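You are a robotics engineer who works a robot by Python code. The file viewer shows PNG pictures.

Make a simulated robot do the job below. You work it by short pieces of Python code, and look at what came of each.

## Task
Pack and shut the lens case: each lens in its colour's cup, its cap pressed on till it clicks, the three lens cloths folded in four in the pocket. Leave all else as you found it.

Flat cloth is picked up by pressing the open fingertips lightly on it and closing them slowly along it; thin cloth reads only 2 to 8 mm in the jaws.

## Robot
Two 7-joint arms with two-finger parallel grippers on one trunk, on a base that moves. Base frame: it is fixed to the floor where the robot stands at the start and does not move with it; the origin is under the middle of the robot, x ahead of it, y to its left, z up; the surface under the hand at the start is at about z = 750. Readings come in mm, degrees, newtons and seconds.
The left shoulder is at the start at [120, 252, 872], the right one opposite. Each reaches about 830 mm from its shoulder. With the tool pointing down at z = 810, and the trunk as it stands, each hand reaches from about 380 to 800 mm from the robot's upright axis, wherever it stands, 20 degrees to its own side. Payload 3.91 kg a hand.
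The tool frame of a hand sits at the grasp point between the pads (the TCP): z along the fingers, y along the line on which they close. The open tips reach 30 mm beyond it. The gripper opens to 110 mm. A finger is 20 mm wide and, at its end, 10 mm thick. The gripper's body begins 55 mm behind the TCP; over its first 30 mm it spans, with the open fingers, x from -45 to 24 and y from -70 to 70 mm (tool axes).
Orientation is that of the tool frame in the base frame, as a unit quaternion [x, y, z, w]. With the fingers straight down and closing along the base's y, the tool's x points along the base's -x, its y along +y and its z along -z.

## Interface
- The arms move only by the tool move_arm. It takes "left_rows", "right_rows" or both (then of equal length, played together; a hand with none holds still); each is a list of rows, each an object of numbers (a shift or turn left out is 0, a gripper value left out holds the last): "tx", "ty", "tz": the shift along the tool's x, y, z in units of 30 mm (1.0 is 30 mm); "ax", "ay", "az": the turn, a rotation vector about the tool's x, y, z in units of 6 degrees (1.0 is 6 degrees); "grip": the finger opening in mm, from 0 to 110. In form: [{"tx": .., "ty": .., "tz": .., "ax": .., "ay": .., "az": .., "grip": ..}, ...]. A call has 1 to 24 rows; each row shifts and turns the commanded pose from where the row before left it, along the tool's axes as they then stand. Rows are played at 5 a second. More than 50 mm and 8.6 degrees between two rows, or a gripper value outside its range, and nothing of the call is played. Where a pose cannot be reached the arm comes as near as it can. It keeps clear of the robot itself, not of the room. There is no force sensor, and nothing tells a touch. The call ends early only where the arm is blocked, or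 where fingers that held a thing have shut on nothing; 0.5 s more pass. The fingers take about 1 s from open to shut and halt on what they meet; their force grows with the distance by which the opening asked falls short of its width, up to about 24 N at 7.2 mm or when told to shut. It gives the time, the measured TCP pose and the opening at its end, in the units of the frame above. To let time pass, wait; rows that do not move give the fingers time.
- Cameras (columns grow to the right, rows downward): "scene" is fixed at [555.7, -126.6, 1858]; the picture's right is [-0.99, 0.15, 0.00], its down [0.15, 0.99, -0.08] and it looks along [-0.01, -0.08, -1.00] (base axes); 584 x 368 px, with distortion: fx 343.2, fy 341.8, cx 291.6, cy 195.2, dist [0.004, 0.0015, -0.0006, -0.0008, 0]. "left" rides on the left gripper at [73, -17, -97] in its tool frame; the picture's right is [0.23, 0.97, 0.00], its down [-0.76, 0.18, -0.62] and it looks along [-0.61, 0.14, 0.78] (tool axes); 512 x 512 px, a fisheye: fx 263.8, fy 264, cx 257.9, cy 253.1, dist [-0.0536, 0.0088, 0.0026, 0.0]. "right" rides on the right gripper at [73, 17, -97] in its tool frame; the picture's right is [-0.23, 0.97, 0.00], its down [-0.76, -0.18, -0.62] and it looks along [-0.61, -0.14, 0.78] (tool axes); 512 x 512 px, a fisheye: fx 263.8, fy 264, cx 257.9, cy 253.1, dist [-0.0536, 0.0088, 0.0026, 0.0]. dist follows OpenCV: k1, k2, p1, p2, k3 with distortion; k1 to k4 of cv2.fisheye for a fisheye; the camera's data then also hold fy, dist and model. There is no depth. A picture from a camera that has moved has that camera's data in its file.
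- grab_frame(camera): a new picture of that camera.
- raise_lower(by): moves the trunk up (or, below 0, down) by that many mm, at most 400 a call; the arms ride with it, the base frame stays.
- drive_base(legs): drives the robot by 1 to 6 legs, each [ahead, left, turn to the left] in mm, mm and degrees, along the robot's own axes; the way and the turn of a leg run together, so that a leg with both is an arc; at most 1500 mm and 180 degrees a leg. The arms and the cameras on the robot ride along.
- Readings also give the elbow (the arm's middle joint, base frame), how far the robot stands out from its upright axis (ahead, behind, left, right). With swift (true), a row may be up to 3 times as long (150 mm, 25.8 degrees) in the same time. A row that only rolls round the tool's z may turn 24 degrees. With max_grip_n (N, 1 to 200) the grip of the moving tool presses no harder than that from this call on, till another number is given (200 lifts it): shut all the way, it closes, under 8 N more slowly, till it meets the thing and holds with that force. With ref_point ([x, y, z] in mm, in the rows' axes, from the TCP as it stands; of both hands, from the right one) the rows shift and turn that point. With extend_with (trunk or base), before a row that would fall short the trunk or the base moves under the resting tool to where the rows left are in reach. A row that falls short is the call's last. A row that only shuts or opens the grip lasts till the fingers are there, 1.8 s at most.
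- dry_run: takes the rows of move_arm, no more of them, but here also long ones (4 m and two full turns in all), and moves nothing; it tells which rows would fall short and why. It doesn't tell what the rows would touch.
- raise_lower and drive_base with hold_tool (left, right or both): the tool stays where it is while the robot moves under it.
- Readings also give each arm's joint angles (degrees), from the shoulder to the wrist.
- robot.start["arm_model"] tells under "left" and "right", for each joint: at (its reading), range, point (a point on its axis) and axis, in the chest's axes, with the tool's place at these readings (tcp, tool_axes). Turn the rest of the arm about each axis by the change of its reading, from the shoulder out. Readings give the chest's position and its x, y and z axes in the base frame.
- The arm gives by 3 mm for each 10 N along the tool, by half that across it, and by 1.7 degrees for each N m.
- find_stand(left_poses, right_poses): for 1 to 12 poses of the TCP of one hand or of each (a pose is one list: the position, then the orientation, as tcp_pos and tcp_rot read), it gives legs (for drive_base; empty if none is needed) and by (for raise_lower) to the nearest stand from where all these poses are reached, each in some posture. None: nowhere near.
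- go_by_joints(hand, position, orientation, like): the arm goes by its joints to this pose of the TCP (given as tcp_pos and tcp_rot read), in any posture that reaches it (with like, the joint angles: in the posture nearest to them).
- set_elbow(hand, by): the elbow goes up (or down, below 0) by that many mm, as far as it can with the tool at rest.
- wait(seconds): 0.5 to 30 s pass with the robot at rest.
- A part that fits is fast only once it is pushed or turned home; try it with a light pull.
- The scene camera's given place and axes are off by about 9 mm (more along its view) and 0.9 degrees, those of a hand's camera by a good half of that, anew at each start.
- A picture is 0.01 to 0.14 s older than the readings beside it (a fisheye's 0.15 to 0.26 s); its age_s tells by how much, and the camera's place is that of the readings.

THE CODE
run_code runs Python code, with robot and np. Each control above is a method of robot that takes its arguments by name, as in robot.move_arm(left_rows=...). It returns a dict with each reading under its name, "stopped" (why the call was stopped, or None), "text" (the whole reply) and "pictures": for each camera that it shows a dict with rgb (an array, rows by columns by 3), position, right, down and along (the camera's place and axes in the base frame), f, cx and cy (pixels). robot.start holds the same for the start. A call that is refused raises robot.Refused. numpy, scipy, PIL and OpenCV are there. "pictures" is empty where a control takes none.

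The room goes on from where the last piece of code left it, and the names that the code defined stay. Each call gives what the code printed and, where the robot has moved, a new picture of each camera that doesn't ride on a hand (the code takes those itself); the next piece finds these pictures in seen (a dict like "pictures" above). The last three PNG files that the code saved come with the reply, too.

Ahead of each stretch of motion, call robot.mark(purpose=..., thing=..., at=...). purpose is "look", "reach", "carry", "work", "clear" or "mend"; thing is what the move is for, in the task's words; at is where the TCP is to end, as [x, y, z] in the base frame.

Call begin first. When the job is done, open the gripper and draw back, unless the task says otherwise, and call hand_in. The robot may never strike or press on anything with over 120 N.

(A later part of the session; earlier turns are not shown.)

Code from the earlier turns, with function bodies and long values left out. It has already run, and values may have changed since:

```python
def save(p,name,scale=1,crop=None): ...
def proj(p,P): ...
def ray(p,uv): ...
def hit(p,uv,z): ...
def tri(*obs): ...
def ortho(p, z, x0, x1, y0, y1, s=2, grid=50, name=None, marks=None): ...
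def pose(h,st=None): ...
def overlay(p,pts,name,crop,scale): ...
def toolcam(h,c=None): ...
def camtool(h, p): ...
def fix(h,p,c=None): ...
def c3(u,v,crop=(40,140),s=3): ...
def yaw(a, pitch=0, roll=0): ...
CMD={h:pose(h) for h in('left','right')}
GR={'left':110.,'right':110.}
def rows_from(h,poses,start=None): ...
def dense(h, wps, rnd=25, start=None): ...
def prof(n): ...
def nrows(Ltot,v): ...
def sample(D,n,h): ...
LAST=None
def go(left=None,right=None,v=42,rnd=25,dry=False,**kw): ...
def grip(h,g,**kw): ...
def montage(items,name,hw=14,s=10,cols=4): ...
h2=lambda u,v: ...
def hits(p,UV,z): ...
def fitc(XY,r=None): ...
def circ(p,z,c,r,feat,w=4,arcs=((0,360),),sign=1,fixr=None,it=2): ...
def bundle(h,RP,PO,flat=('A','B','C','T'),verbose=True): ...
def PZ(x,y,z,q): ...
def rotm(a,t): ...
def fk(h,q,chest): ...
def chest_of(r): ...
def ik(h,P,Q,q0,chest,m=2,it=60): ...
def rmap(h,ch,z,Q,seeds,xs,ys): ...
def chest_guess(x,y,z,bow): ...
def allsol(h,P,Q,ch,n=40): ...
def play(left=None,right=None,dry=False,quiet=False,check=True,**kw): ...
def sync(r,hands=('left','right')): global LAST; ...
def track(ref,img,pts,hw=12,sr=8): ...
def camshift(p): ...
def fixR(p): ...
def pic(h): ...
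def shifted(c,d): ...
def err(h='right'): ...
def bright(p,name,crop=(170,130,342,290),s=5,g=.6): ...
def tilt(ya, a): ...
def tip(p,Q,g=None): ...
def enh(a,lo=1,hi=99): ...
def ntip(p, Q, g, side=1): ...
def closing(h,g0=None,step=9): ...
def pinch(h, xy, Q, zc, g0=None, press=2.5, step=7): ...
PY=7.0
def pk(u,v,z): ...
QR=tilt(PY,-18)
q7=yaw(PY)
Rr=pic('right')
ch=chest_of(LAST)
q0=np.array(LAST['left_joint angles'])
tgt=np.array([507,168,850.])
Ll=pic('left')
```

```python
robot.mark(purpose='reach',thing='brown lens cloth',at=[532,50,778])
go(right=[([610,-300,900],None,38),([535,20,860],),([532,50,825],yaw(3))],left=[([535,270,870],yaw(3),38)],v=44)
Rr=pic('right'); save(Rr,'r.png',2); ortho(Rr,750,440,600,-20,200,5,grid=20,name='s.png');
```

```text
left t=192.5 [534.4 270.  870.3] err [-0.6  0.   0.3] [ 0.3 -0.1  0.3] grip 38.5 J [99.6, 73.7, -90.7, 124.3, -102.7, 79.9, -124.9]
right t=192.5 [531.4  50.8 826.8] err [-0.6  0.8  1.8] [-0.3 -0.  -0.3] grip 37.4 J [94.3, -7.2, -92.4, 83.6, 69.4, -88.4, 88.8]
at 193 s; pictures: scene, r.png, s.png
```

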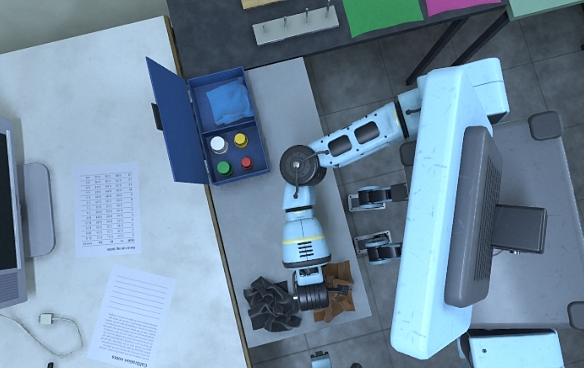

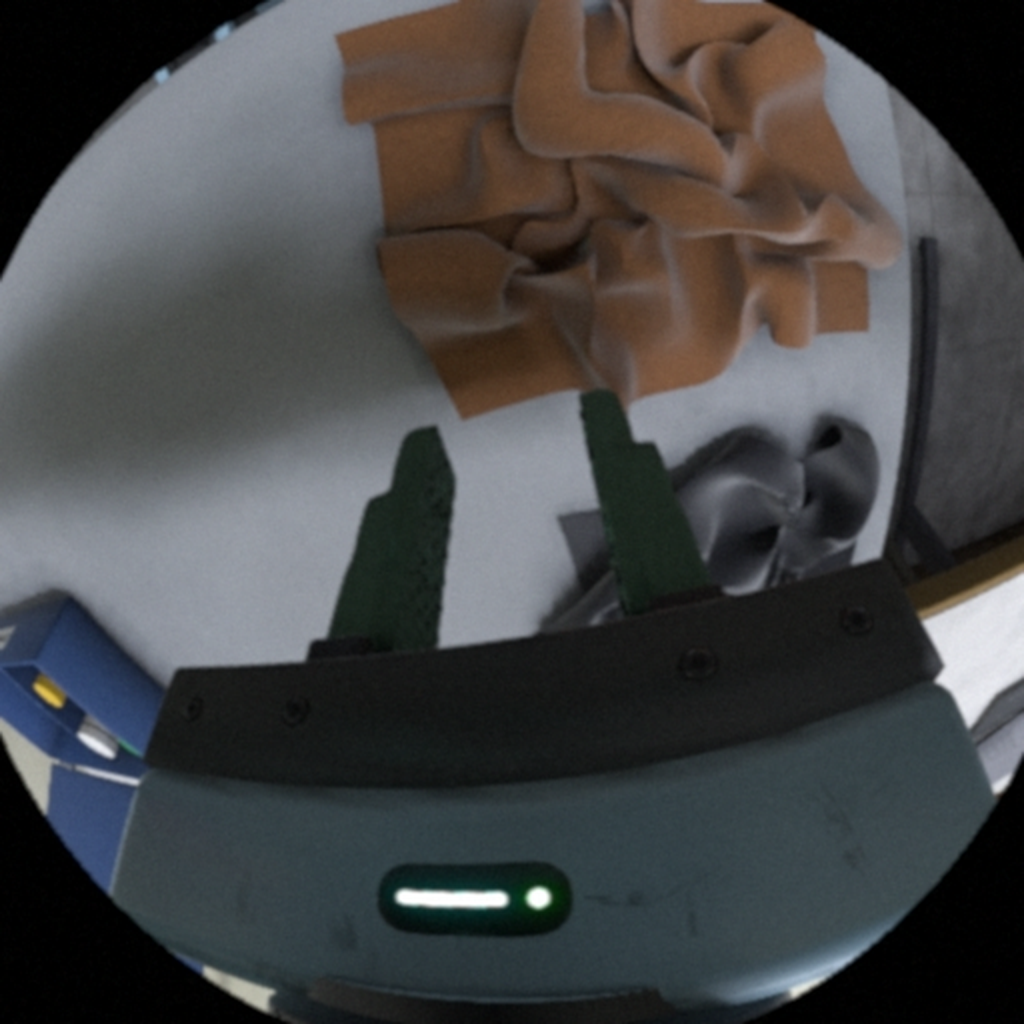

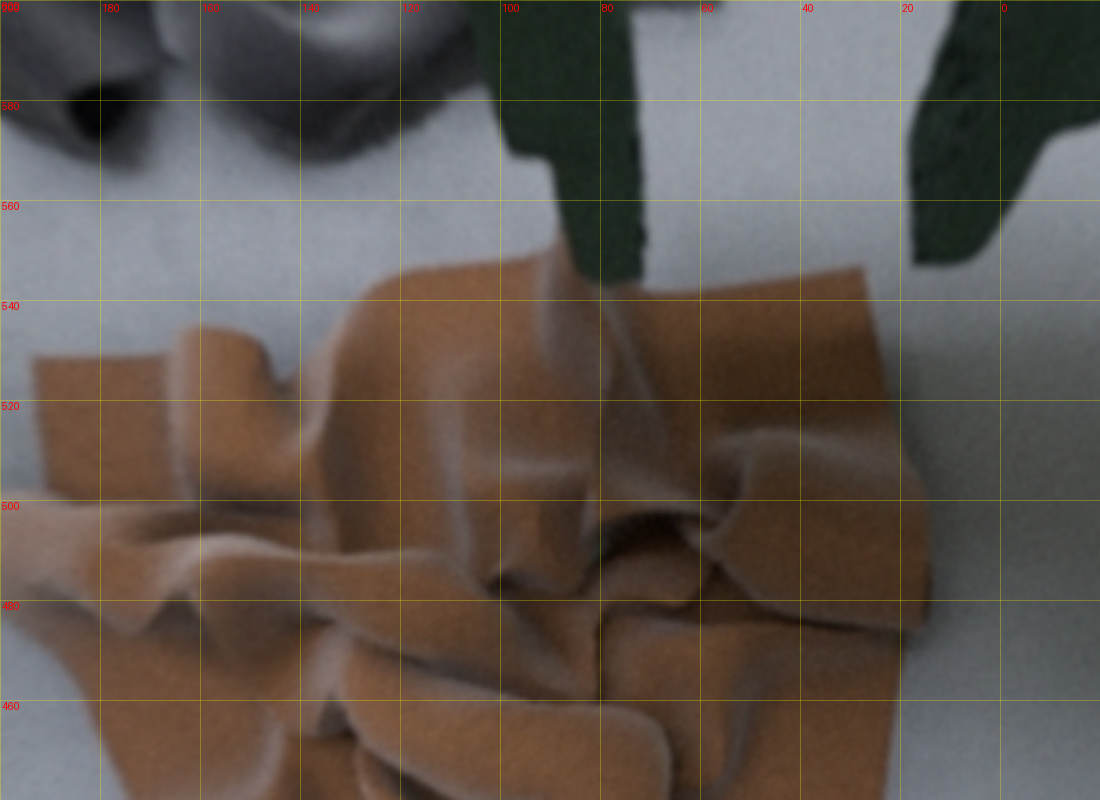

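```python
def press_pinch(h,xy,Q,v=14):
    go(**{h:[([xy[0],xy[1],min(CMD[h][0][2],803)],Q),([xy[0],xy[1],777.5],)]},v=v,rnd=6)
    zc=LAST[h+'_tcp_pos'][2]
    assert zc>778.6, 'no contact'
    return play(**{h:pinch(h,xy,Q,zc)})
q3=yaw(3)
press_pinch('right',(530.5,52),q3)
Rr=pic('right'); bright(Rr,'l.png',(120,90,412,300),3,.8)
robot.mark(purpose='work',thing='brown lens cloth',at=[535,-5,805])
go(right=[([531,48,797],),([535,-8,806],)],v=14,rnd=8)
Rr=pic('right'); save(Rr,'r.png',2); Ll=pic('left'); ortho(Ll,750,380,600,40,240,5,grid=20,name='s.png');
```

```text
right t=193.9 [529.9  52.7 782.6] err [-0.6  0.7  5.1] [ 0.3 -0.2 -0.1] grip 37.2 J [90.9, -7.9, -96.0, 79.5, 66.6, -83.3, 87.1]
right t=195.5 [529.5  52.3 782.7] err [-1.   0.3  1.9] [ 0.3 -0.1  0.1] grip 0.0 J [90.9, -7.8, -95.9, 79.8, 66.7, -83.4, 87.0]
right t=197.5 [534.6  -8.4 807.2] err [-0.4 -0.4  1.2] [0.1 0.  0.1] grip 0.0 J [93.6, 3.0, -94.4, 93.3, 68.2, -85.8, 88.8]
at 198 s; pictures: scene, l.png, r.png, s.png
```

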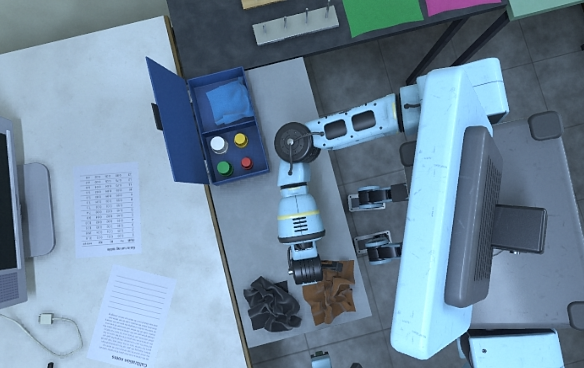

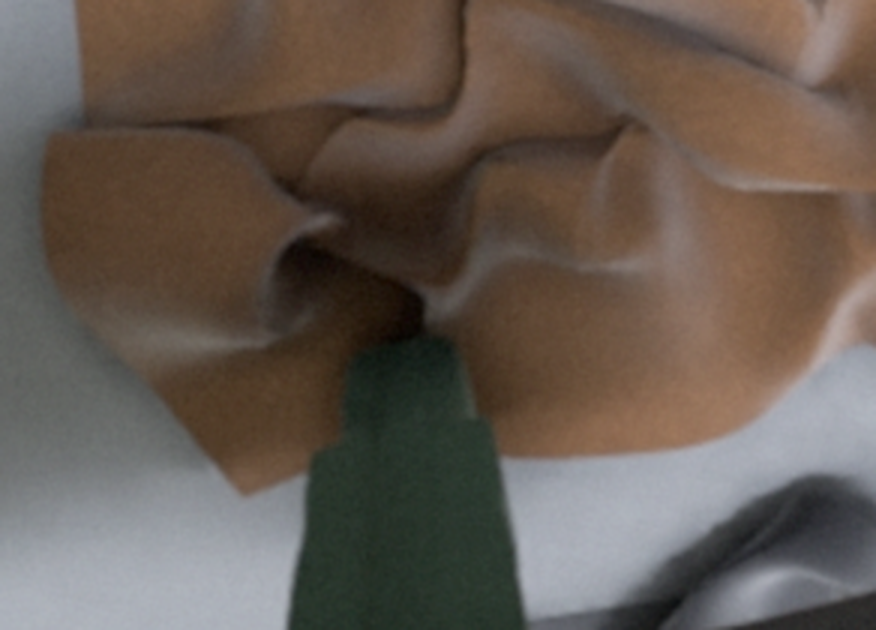

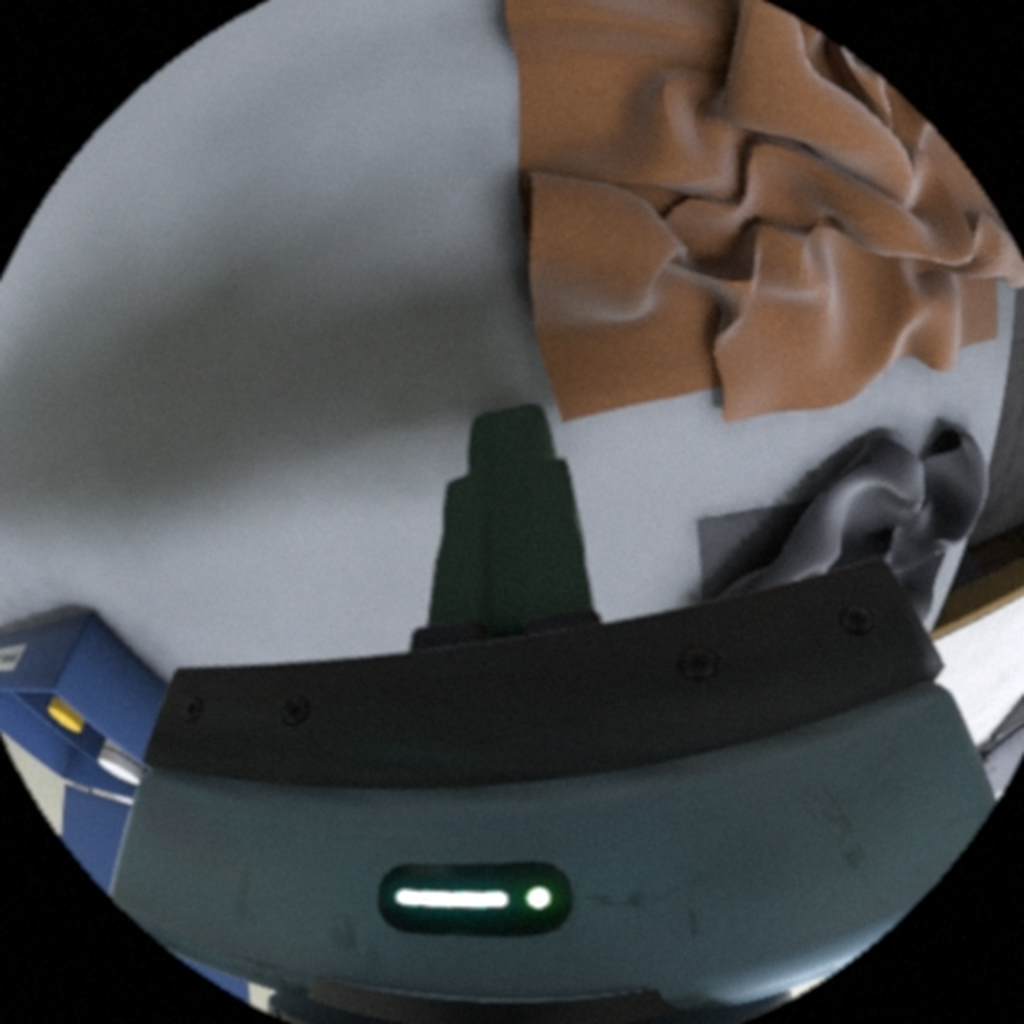

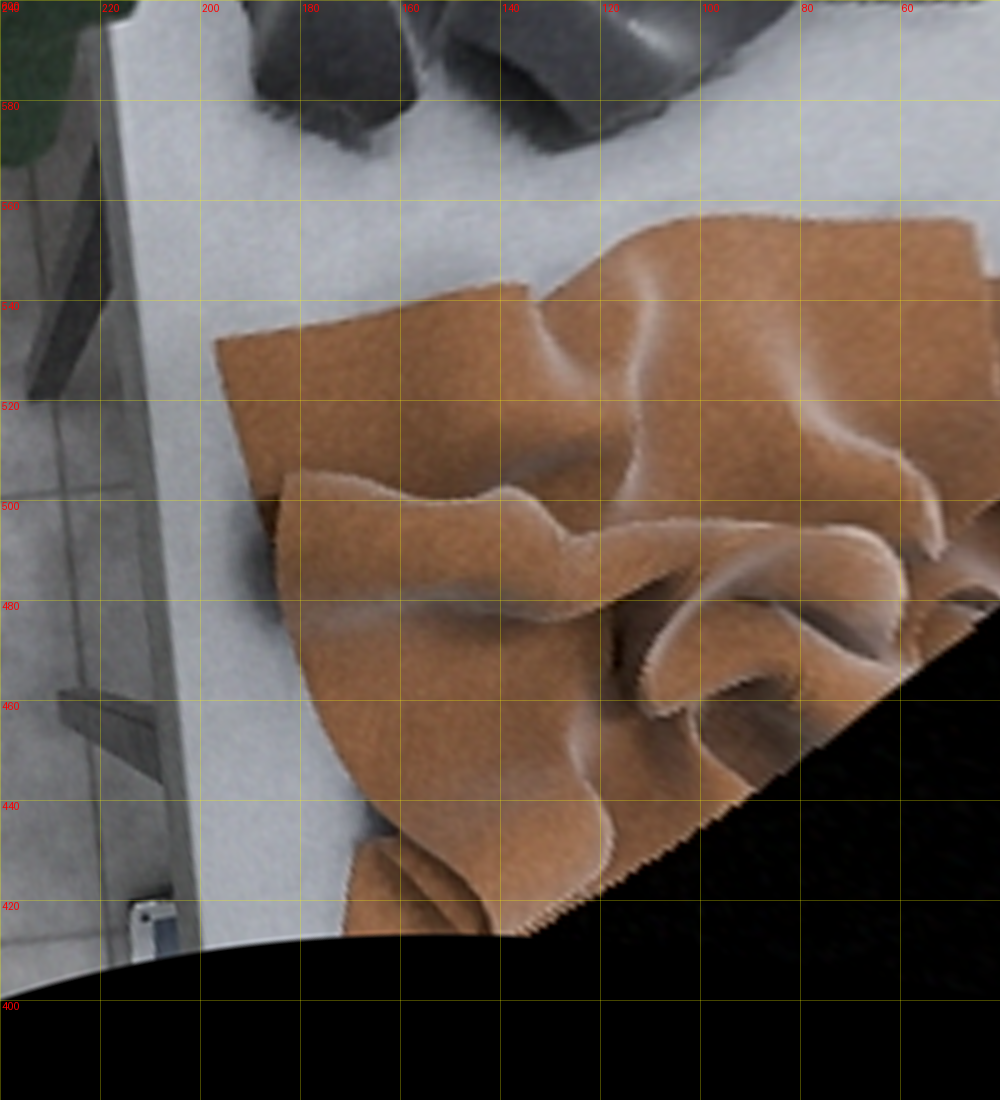

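```python
ortho(Rr,751,440,600,-40,140,6,grid=10,name='s.png');
```

```text
at 198 s; pictures: s.png
```

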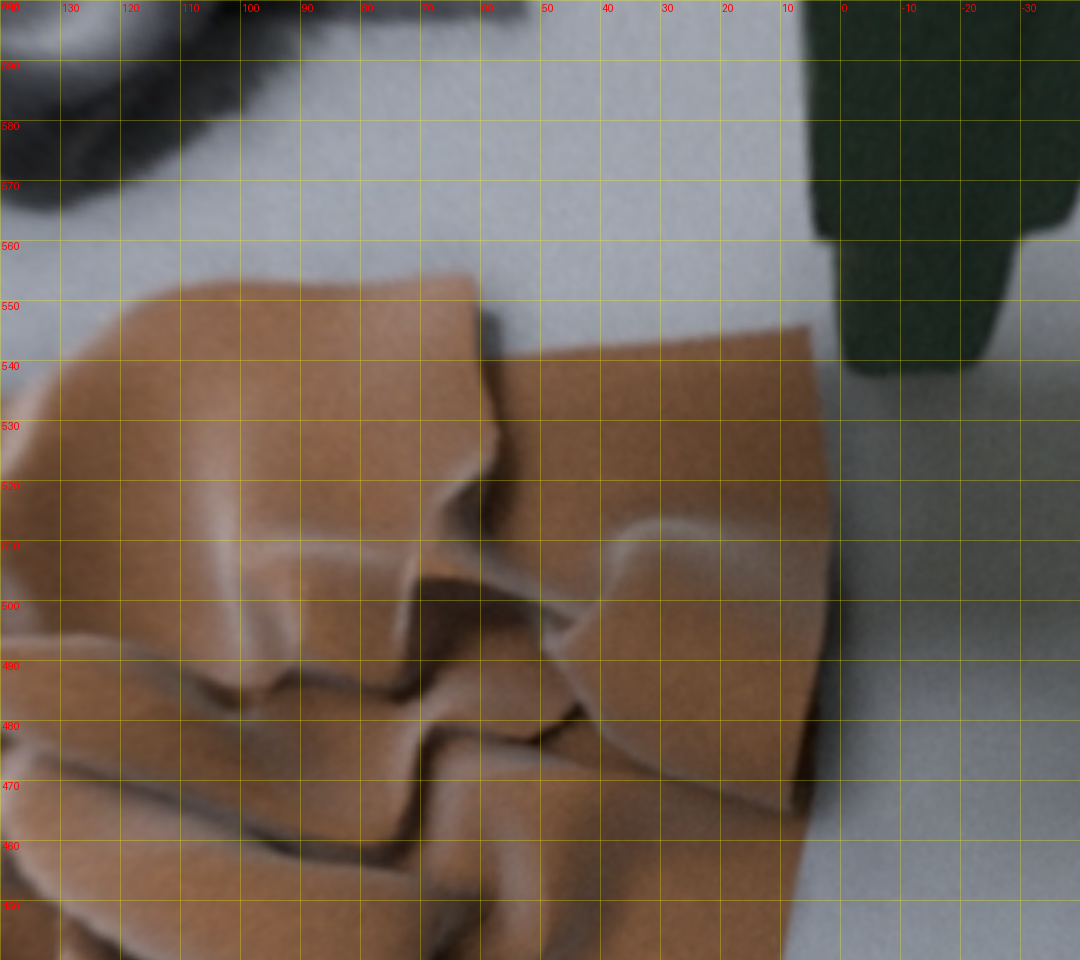

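```python
robot.mark(purpose='mend',thing='brown lens cloth',at=[540,-45,779])
go(right=[([531,14,800],),([531,15,779.3],)],v=12,rnd=5)
go(right=[([540,-50,779.3],)],v=14)
Rr=pic('right'); ortho(Rr,751,420,620,-90,180,4,grid=20,name='s.png'); Ll=pic('left'); ortho(Ll,750,400,620,0,240,4,grid=20,name='l.png');
```

```text
right t=198.8 [530.7  15.1 781.9] err [-0.3  0.1  2.6] [ 0.1  0.  -0. ] grip 0.0 J [90.9, -1.3, -95.8, 87.2, 65.9, -84.0, 87.9]
right t=200.5 [539.4 -49.7 781.4] err [-0.6  0.3  2.1] [0.2 0.  0.1] grip 0.0 J [91.8, 9.7, -96.4, 96.9, 65.9, -82.9, 86.8]
at 201 s; pictures: scene, s.png, l.png
```

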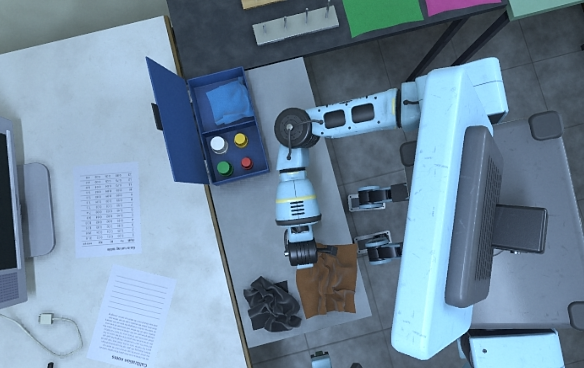

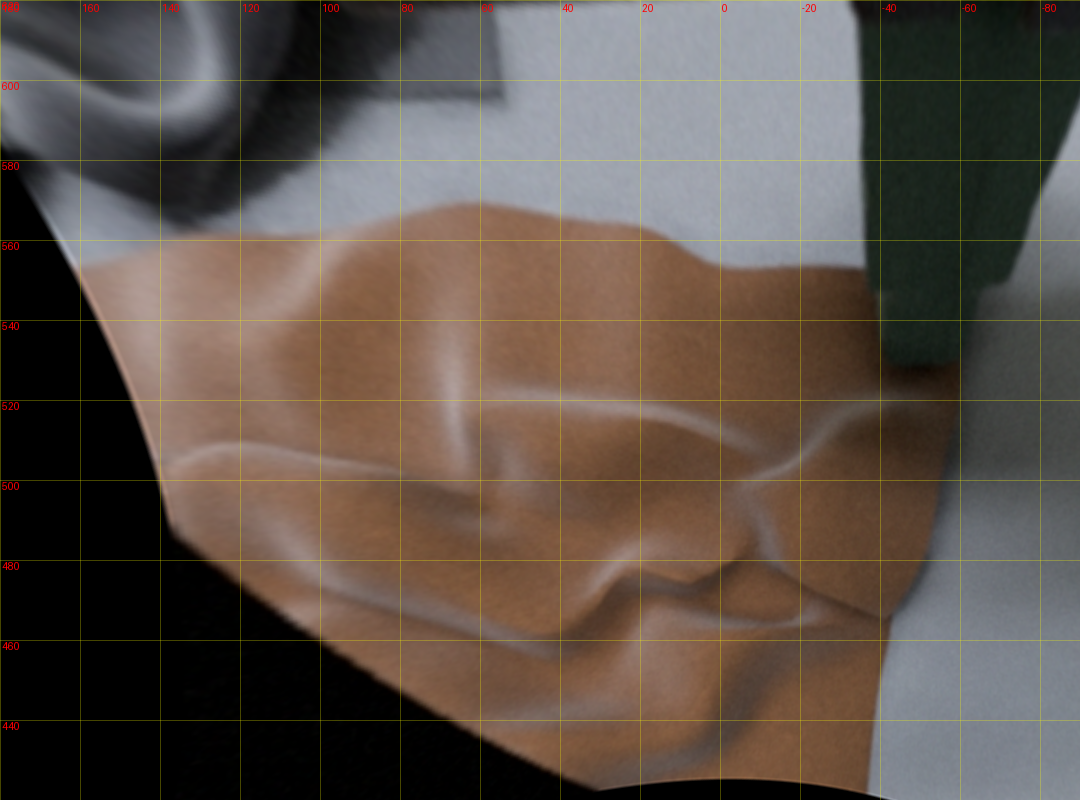

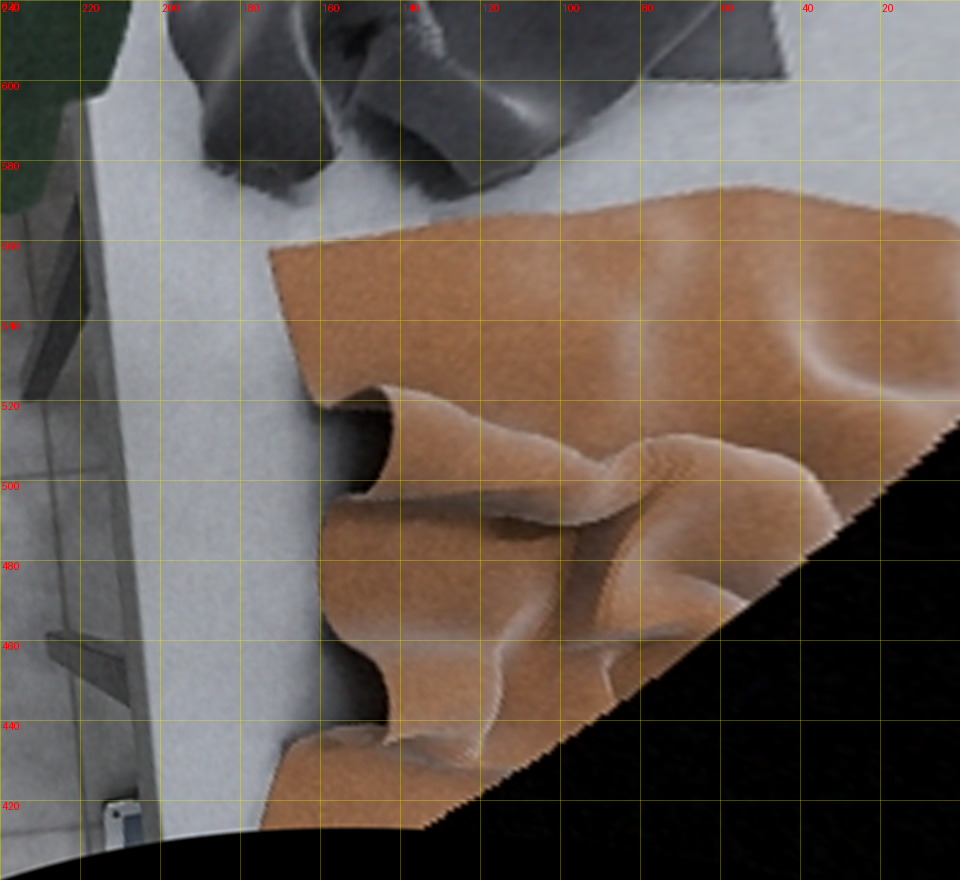

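```python
robot.mark(purpose='reach',thing='brown lens cloth',at=[545,157,778])
go(left=[([545,165,815],yaw(5),0),([545,157,798],),([545,157,778.3],)],v=26,rnd=10)
assert err('left')[2]>0.8
Ll=pic('left'); bright(Ll,'l.png',(120,90,412,300),3,.8)
robot.mark(purpose='work',thing='brown lens cloth',at=[690,-245,779])
go(left=[([548,-20,778.3],),([570,-52,778.3],),([672,-36,778.3],)],right=[([560,-232,779.3],),([592,-262,779.3],),([694,-250,779.3],)],v=22,rnd=20,dry=True)
```

```text
left t=202.5 [544.1 157.4 779.8] err [-0.9  0.4  1.5] [0.1 0.2 0. ] grip 0.0 J [92.5, 52.1, -97.7, 116.9, -114.4, 74.5, -105.8]
every row is in reach
at 203 s; pictures: scene, l.png
```

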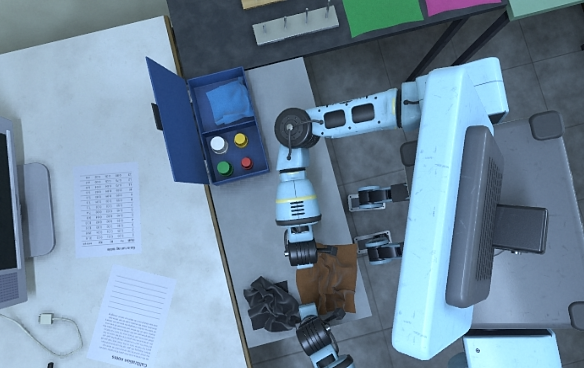

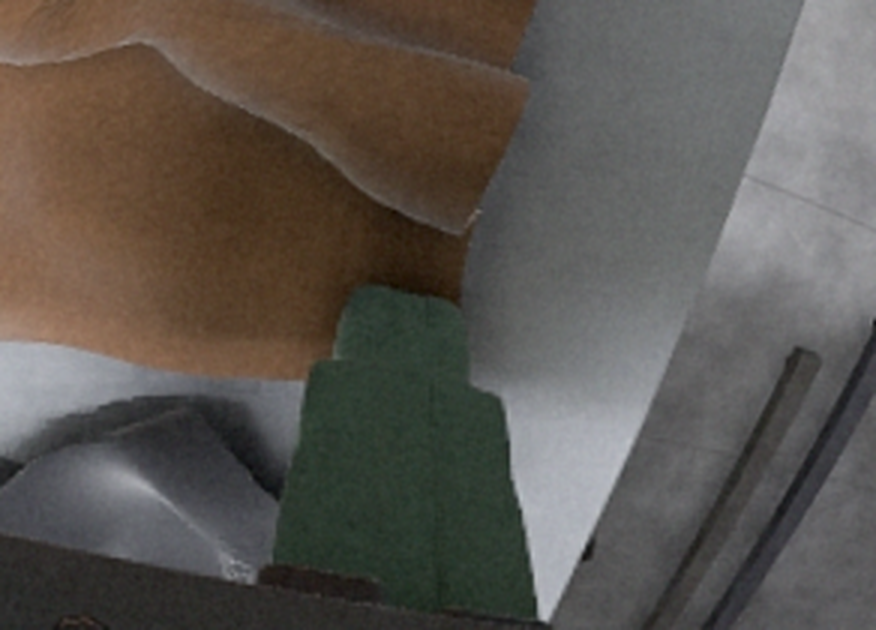

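```python
go(left=[([545,150,777.8],),([546,-22,777.8],),([566,-52,777.8],),([672,-37,777.8],)],right=[([541,-60,779.2],),([563,-234,779.2],),([588,-262,779.2],),([694,-250,779.2],)],v=22,rnd=20)
S4=pic('scene'); ortho(S4,750,380,760,-320,60,3,grid=20,name='s.png'); Rr=pic('right'); Ll=pic('left'); save(Rr,'r.png',2); save(Ll,'l.png',2)
```

```text
left t=206.3 [671.4 -37.3 778.7] err [-0.6 -0.3  0.9] [-0.   0.3  0. ] grip 0.0 J [94.5, 12.6, -92.2, 74.7, -107.5, 78.7, -110.8]
right t=206.3 [ 693.7 -249.7  780.9] err [-0.3  0.3  1.7] [-0.3 -0.   0.1] grip 0.0 J [97.2, 29.8, -94.6, 80.7, 76.3, -74.7, 50.3]
at 206 s; pictures: scene, s.png, r.png, l.png
```

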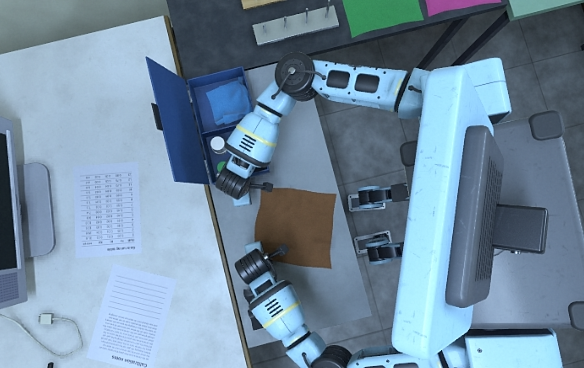

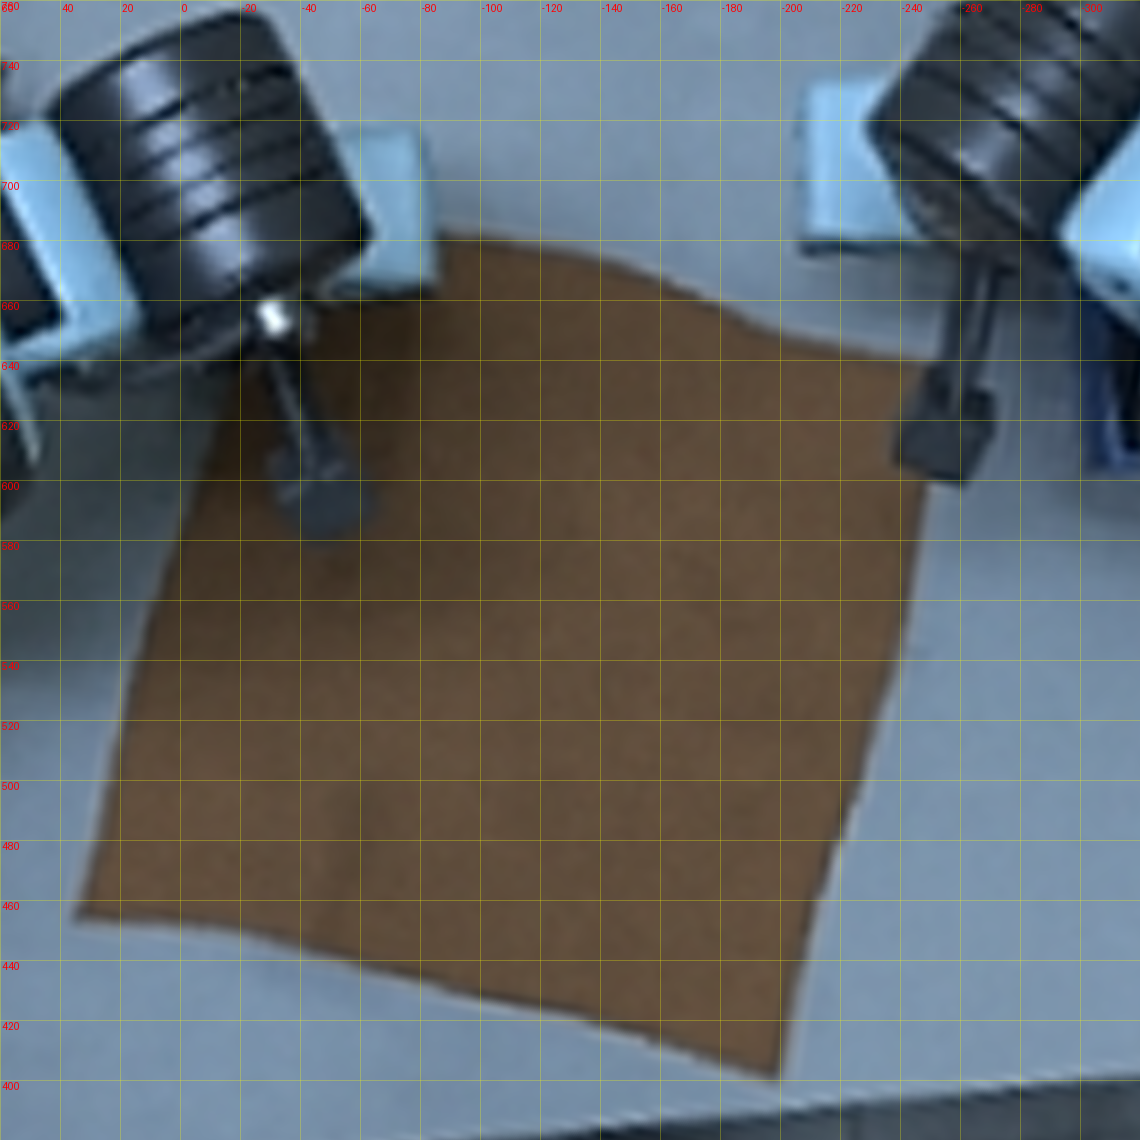

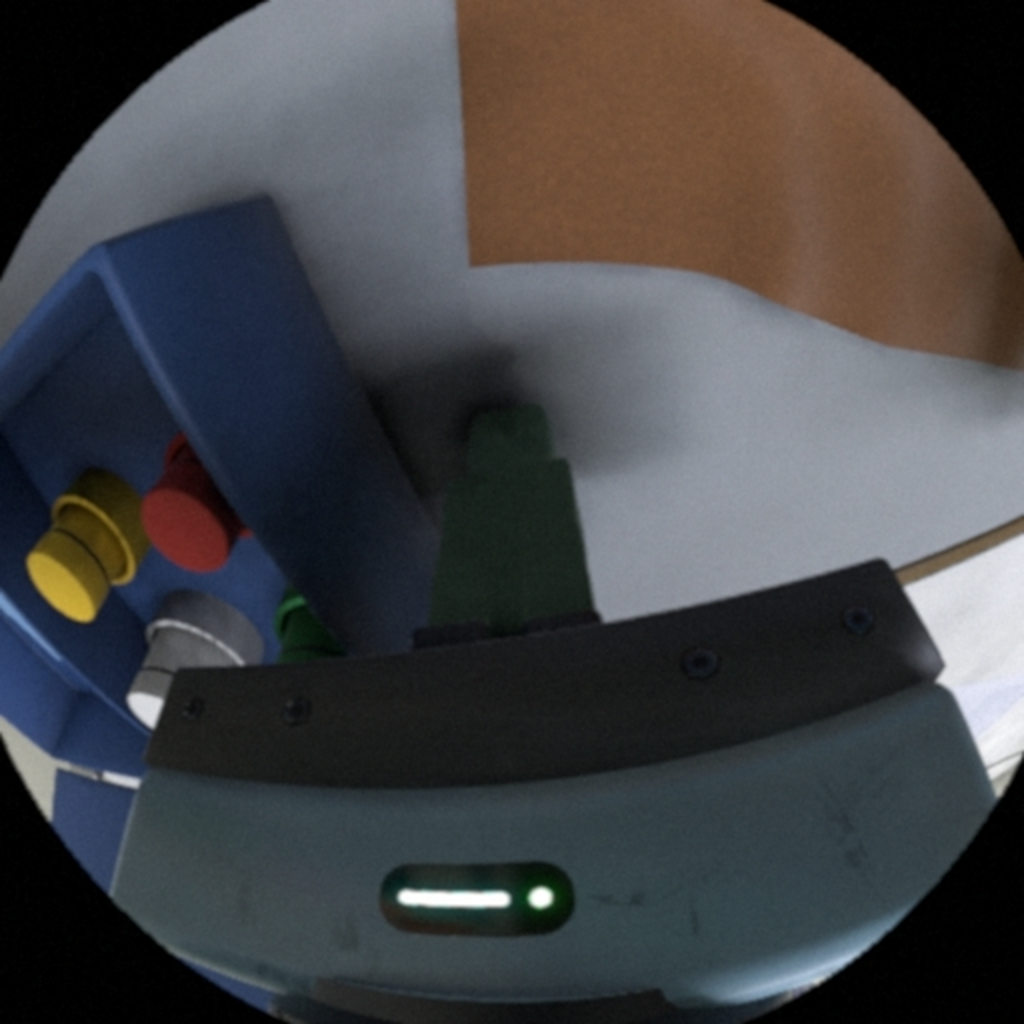

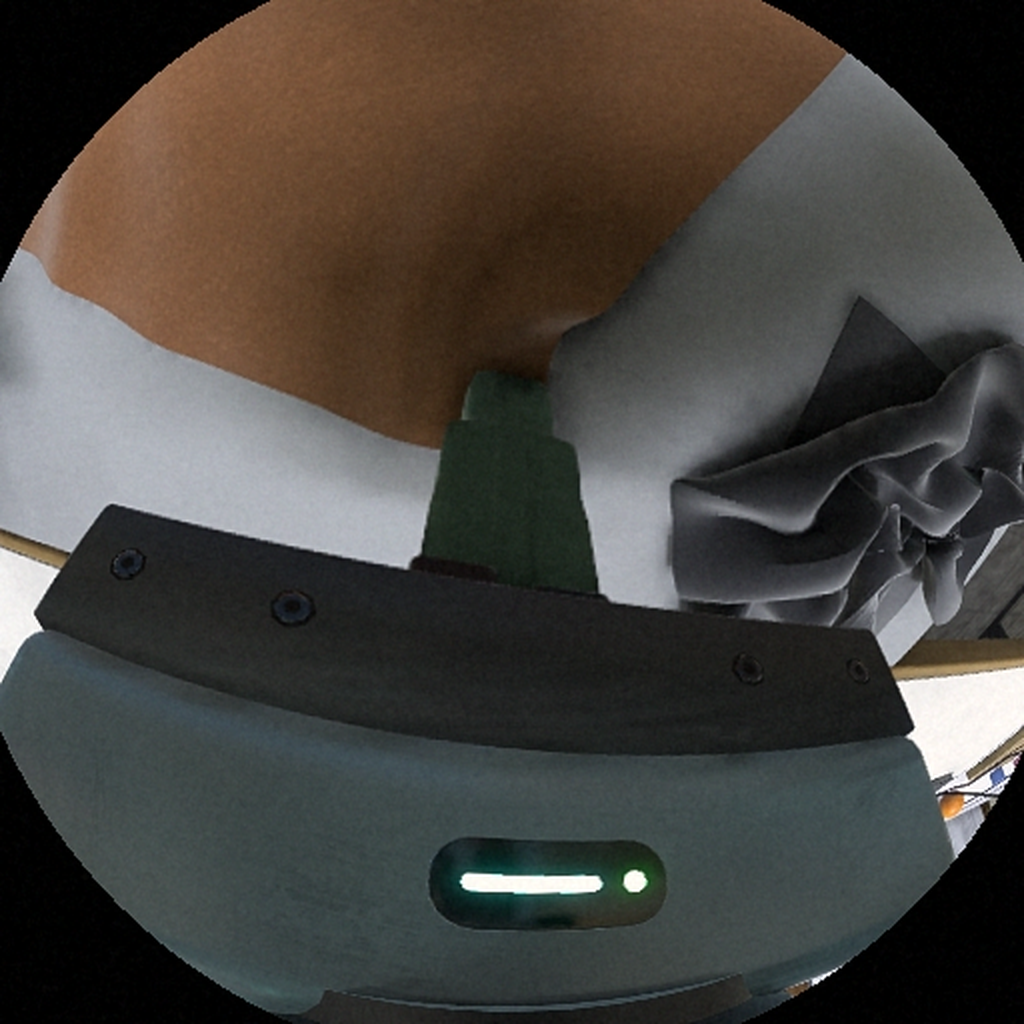

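```python
robot.mark(purpose='reach',thing='brown lens cloth',at=[528,-203,779])
go(left=[([668,-37,812],),([610,-28,830],yaw(45),44),([565,-24,825],yaw(77))],right=[([690,-247,815],),([600,-220,830],yaw(45),44),([528,-203,825],yaw(77))],v=44,rnd=14)
S4=pic('scene'); ortho(S4,750,380,760,-320,60,3,grid=20,name='s.png'); Rr=pic('right'); Ll=pic('left')
ortho(Rr,751,380,720,-300,-60,3,grid=20,name='r.png'); ortho(Ll,750,380,720,-160,80,3,grid=20,name='l.png');
```

```text
left t=209.4 [564.4 -23.5 825.1] err [-0.6  0.5  0.1] [ 0.1 -0.1  0.3] grip 43.6 J [90.0, 22.7, -85.6, 106.4, -113.9, 91.3, -20.2]
right t=209.4 [ 527.8 -202.8  826.4] err [-0.2  0.2  1.4] [ 0.2 -0.  -0.1] grip 43.6 J [102.6, 36.3, -102.0, 120.6, 71.0, -78.6, 10.3]
at 209 s; pictures: scene, s.png, r.png, l.png
```

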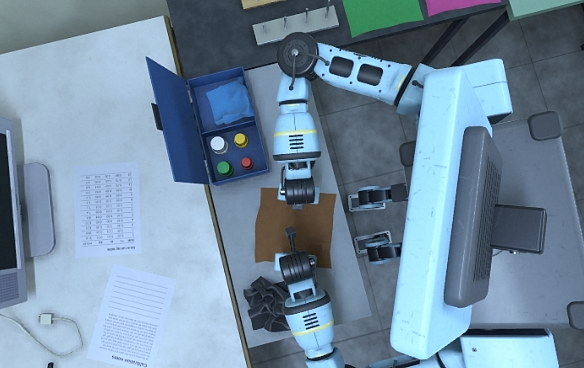

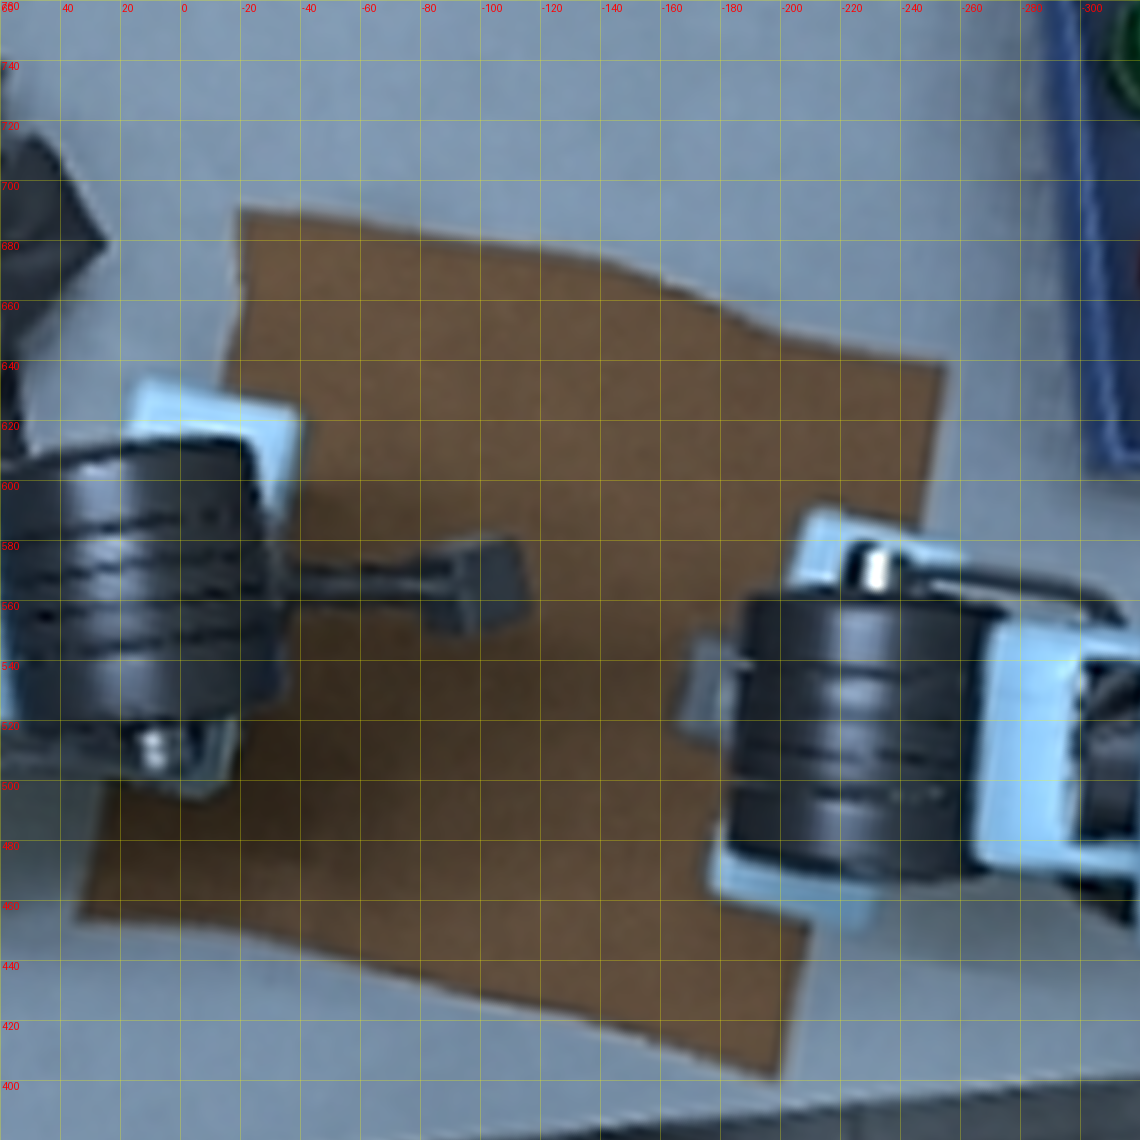

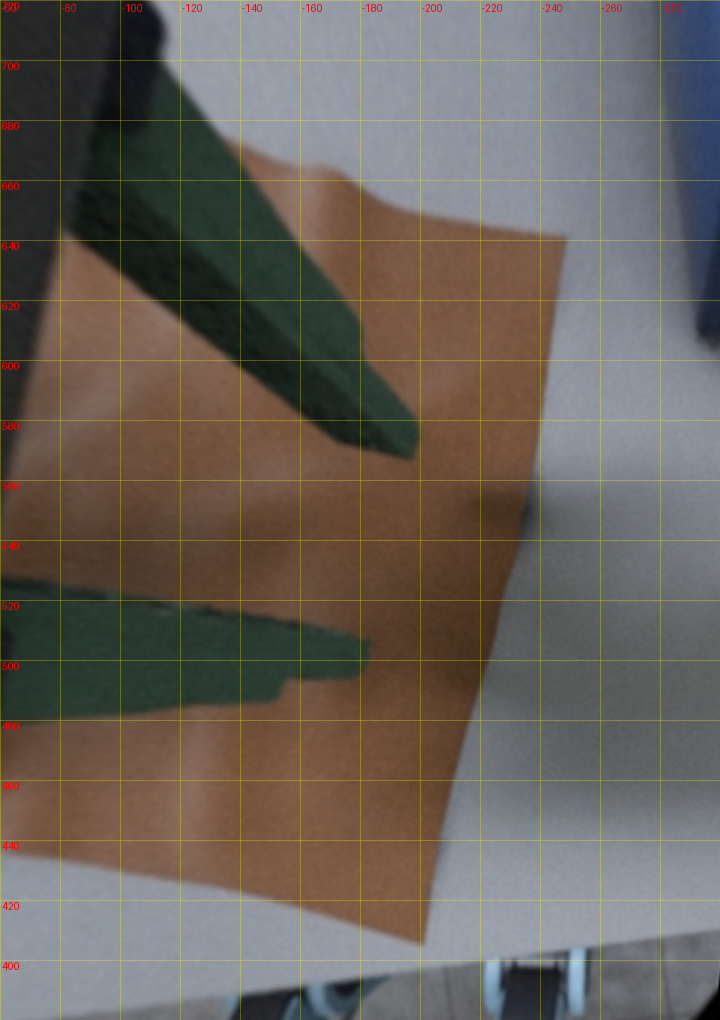

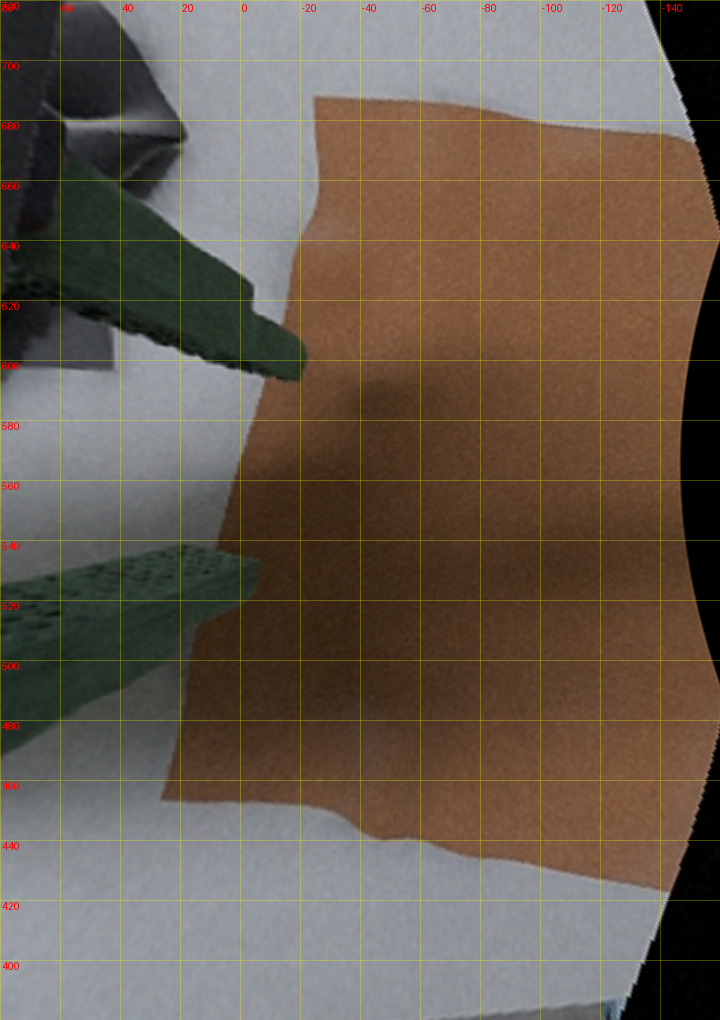

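```python
def press_pinch2(lp,lq,rp,rq,zl=776.8,zr=777.5):
    go(left=[([lp[0],lp[1],803],lq),([lp[0],lp[1],zl],)],right=[([rp[0],rp[1],803],rq),([rp[0],rp[1],zr],)],v=14,rnd=6)
    zcl,zcr=LAST['left_tcp_pos'][2],LAST['right_tcp_pos'][2]
    assert zcl>zl+1 and zcr>zr+1,'no contact'
    return play(left=pinch('left',lp,lq,zcl,press=3),right=pinch('right',rp,rq,zcr,press=3))
r=press_pinch2((566,-22),yaw(77),(527.5,-207.5),yaw(77))
Rr=pic('right'); Ll=pic('left'); bright(Rr,'r.png',(100,90,412,320),3,.8); bright(Ll,'l.png',(100,90,412,320),3,.8)
```

```text
left t=210.7 [565.6 -21.6 779.9] err [-0.4  0.4  3.1] [ 0.2 -0.   0.2] grip 43.6 J [86.4, 22.3, -88.2, 102.0, -117.9, 86.7, -22.6]
right t=210.7 [ 527.  -207.5  780.8] err [-0.5  0.   3.3] [ 0.3 -0.2 -0.2] grip 43.6 J [97.6, 35.9, -104.4, 116.7, 65.5, -74.9, 9.0]
left t=217.6 [566.6 -22.2 780.1] err [ 0.6 -0.2  2.3] [-0.1 -0.2  0.2] grip 2.2 J [86.3, 22.3, -88.2, 101.9, -118.0, 86.4, -22.7]
right t=217.6 [ 527.3 -207.2  781. ] err [-0.2  0.3  2.3] [-0.  -0.2 -0.1] grip 2.2 J [98.3, 35.5, -105.3, 116.6, 65.7, -74.6, 9.3]
at 218 s; pictures: scene, r.png, l.png
```

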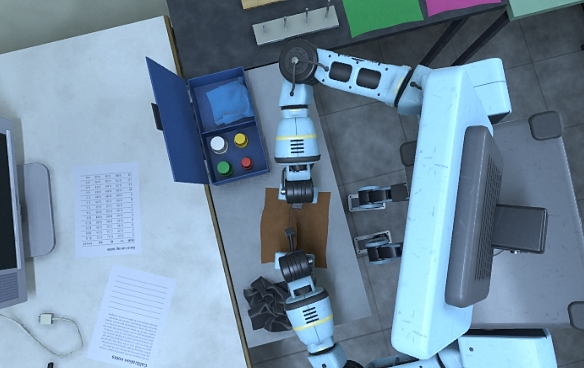

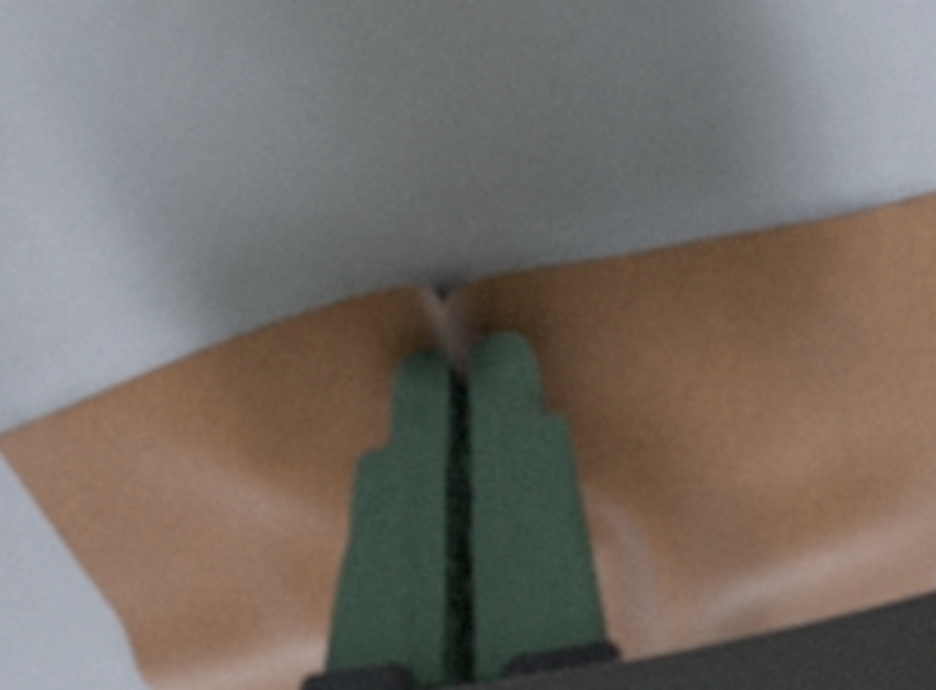

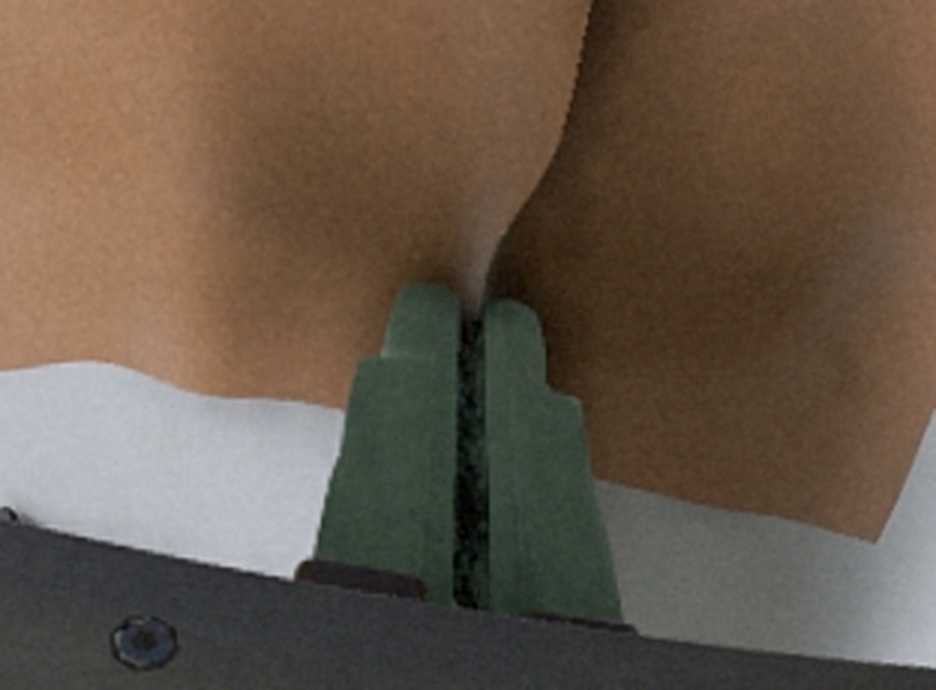

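```python
import inspect
print(CMD, GR)
print(LAST['text'])
p=pic('scene'); save(p,'s.png',2)
```

```text
{'left': (array([566. , -22. , 777.8]), Rotation.from_matrix(array([[-0.22495105, -0.97437006,  0.        ],
                            [-0.97437006,  0.22495105,  0.        ],
                            [-0.        ,  0.        , -1.        ]]))), 'right': (array([ 527.5, -207.5,  778.7]), Rotation.from_matrix(array([[-0.22495105, -0.97437006,  0.        ],
                            [-0.97437006,  0.22495105,  0.        ],
                            [-0.        ,  0.        , -1.        ]])))} {'left': 0.0, 'right': 0.0}
t: 217.6
left_tcp_pos: [566.6, -22.2, 780.1]
left_tcp_rot: [-0.624, 0.781, -0.002, 0.001]
left_grip_width: 2.2
left_joint angles: [86.3, 22.3, -88.2, 101.9, -118.0, 86.4, -22.7]
left_elbow: [486.8, 274.9, 1002.2]
right_tcp_pos: [527.3, -207.2, 781.0]
right_tcp_rot: [-0.622, 0.783, -0.001, 0.001]
right_grip_width: 2.2
right_joint angles: [98.3, 35.5, -105.3, 116.6, 65.7, -74.6, 9.3]
right_elbow: [479.9, -497.0, 1064.2]
left joints allow a turn about the tool's z of: [160.0, -220.0]
right joints allow a turn about the tool's z of: [190.0, -190.0]
trunk travel left (down, up): [-417.0, 98.0]
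robot x, y, heading: [148.7, -77.1, 0.0]
stands out: [480.0, 280.0, 410.0, 490.0]
chest position: [188.6, -75.6, 1163.2]
chest axes: [[0.9062, 0.0, -0.4229], [0.0, 1.0, 0.0001], [0.4229, -0.0001, 0.9062]]
at 218 s; pictures: s.png
```

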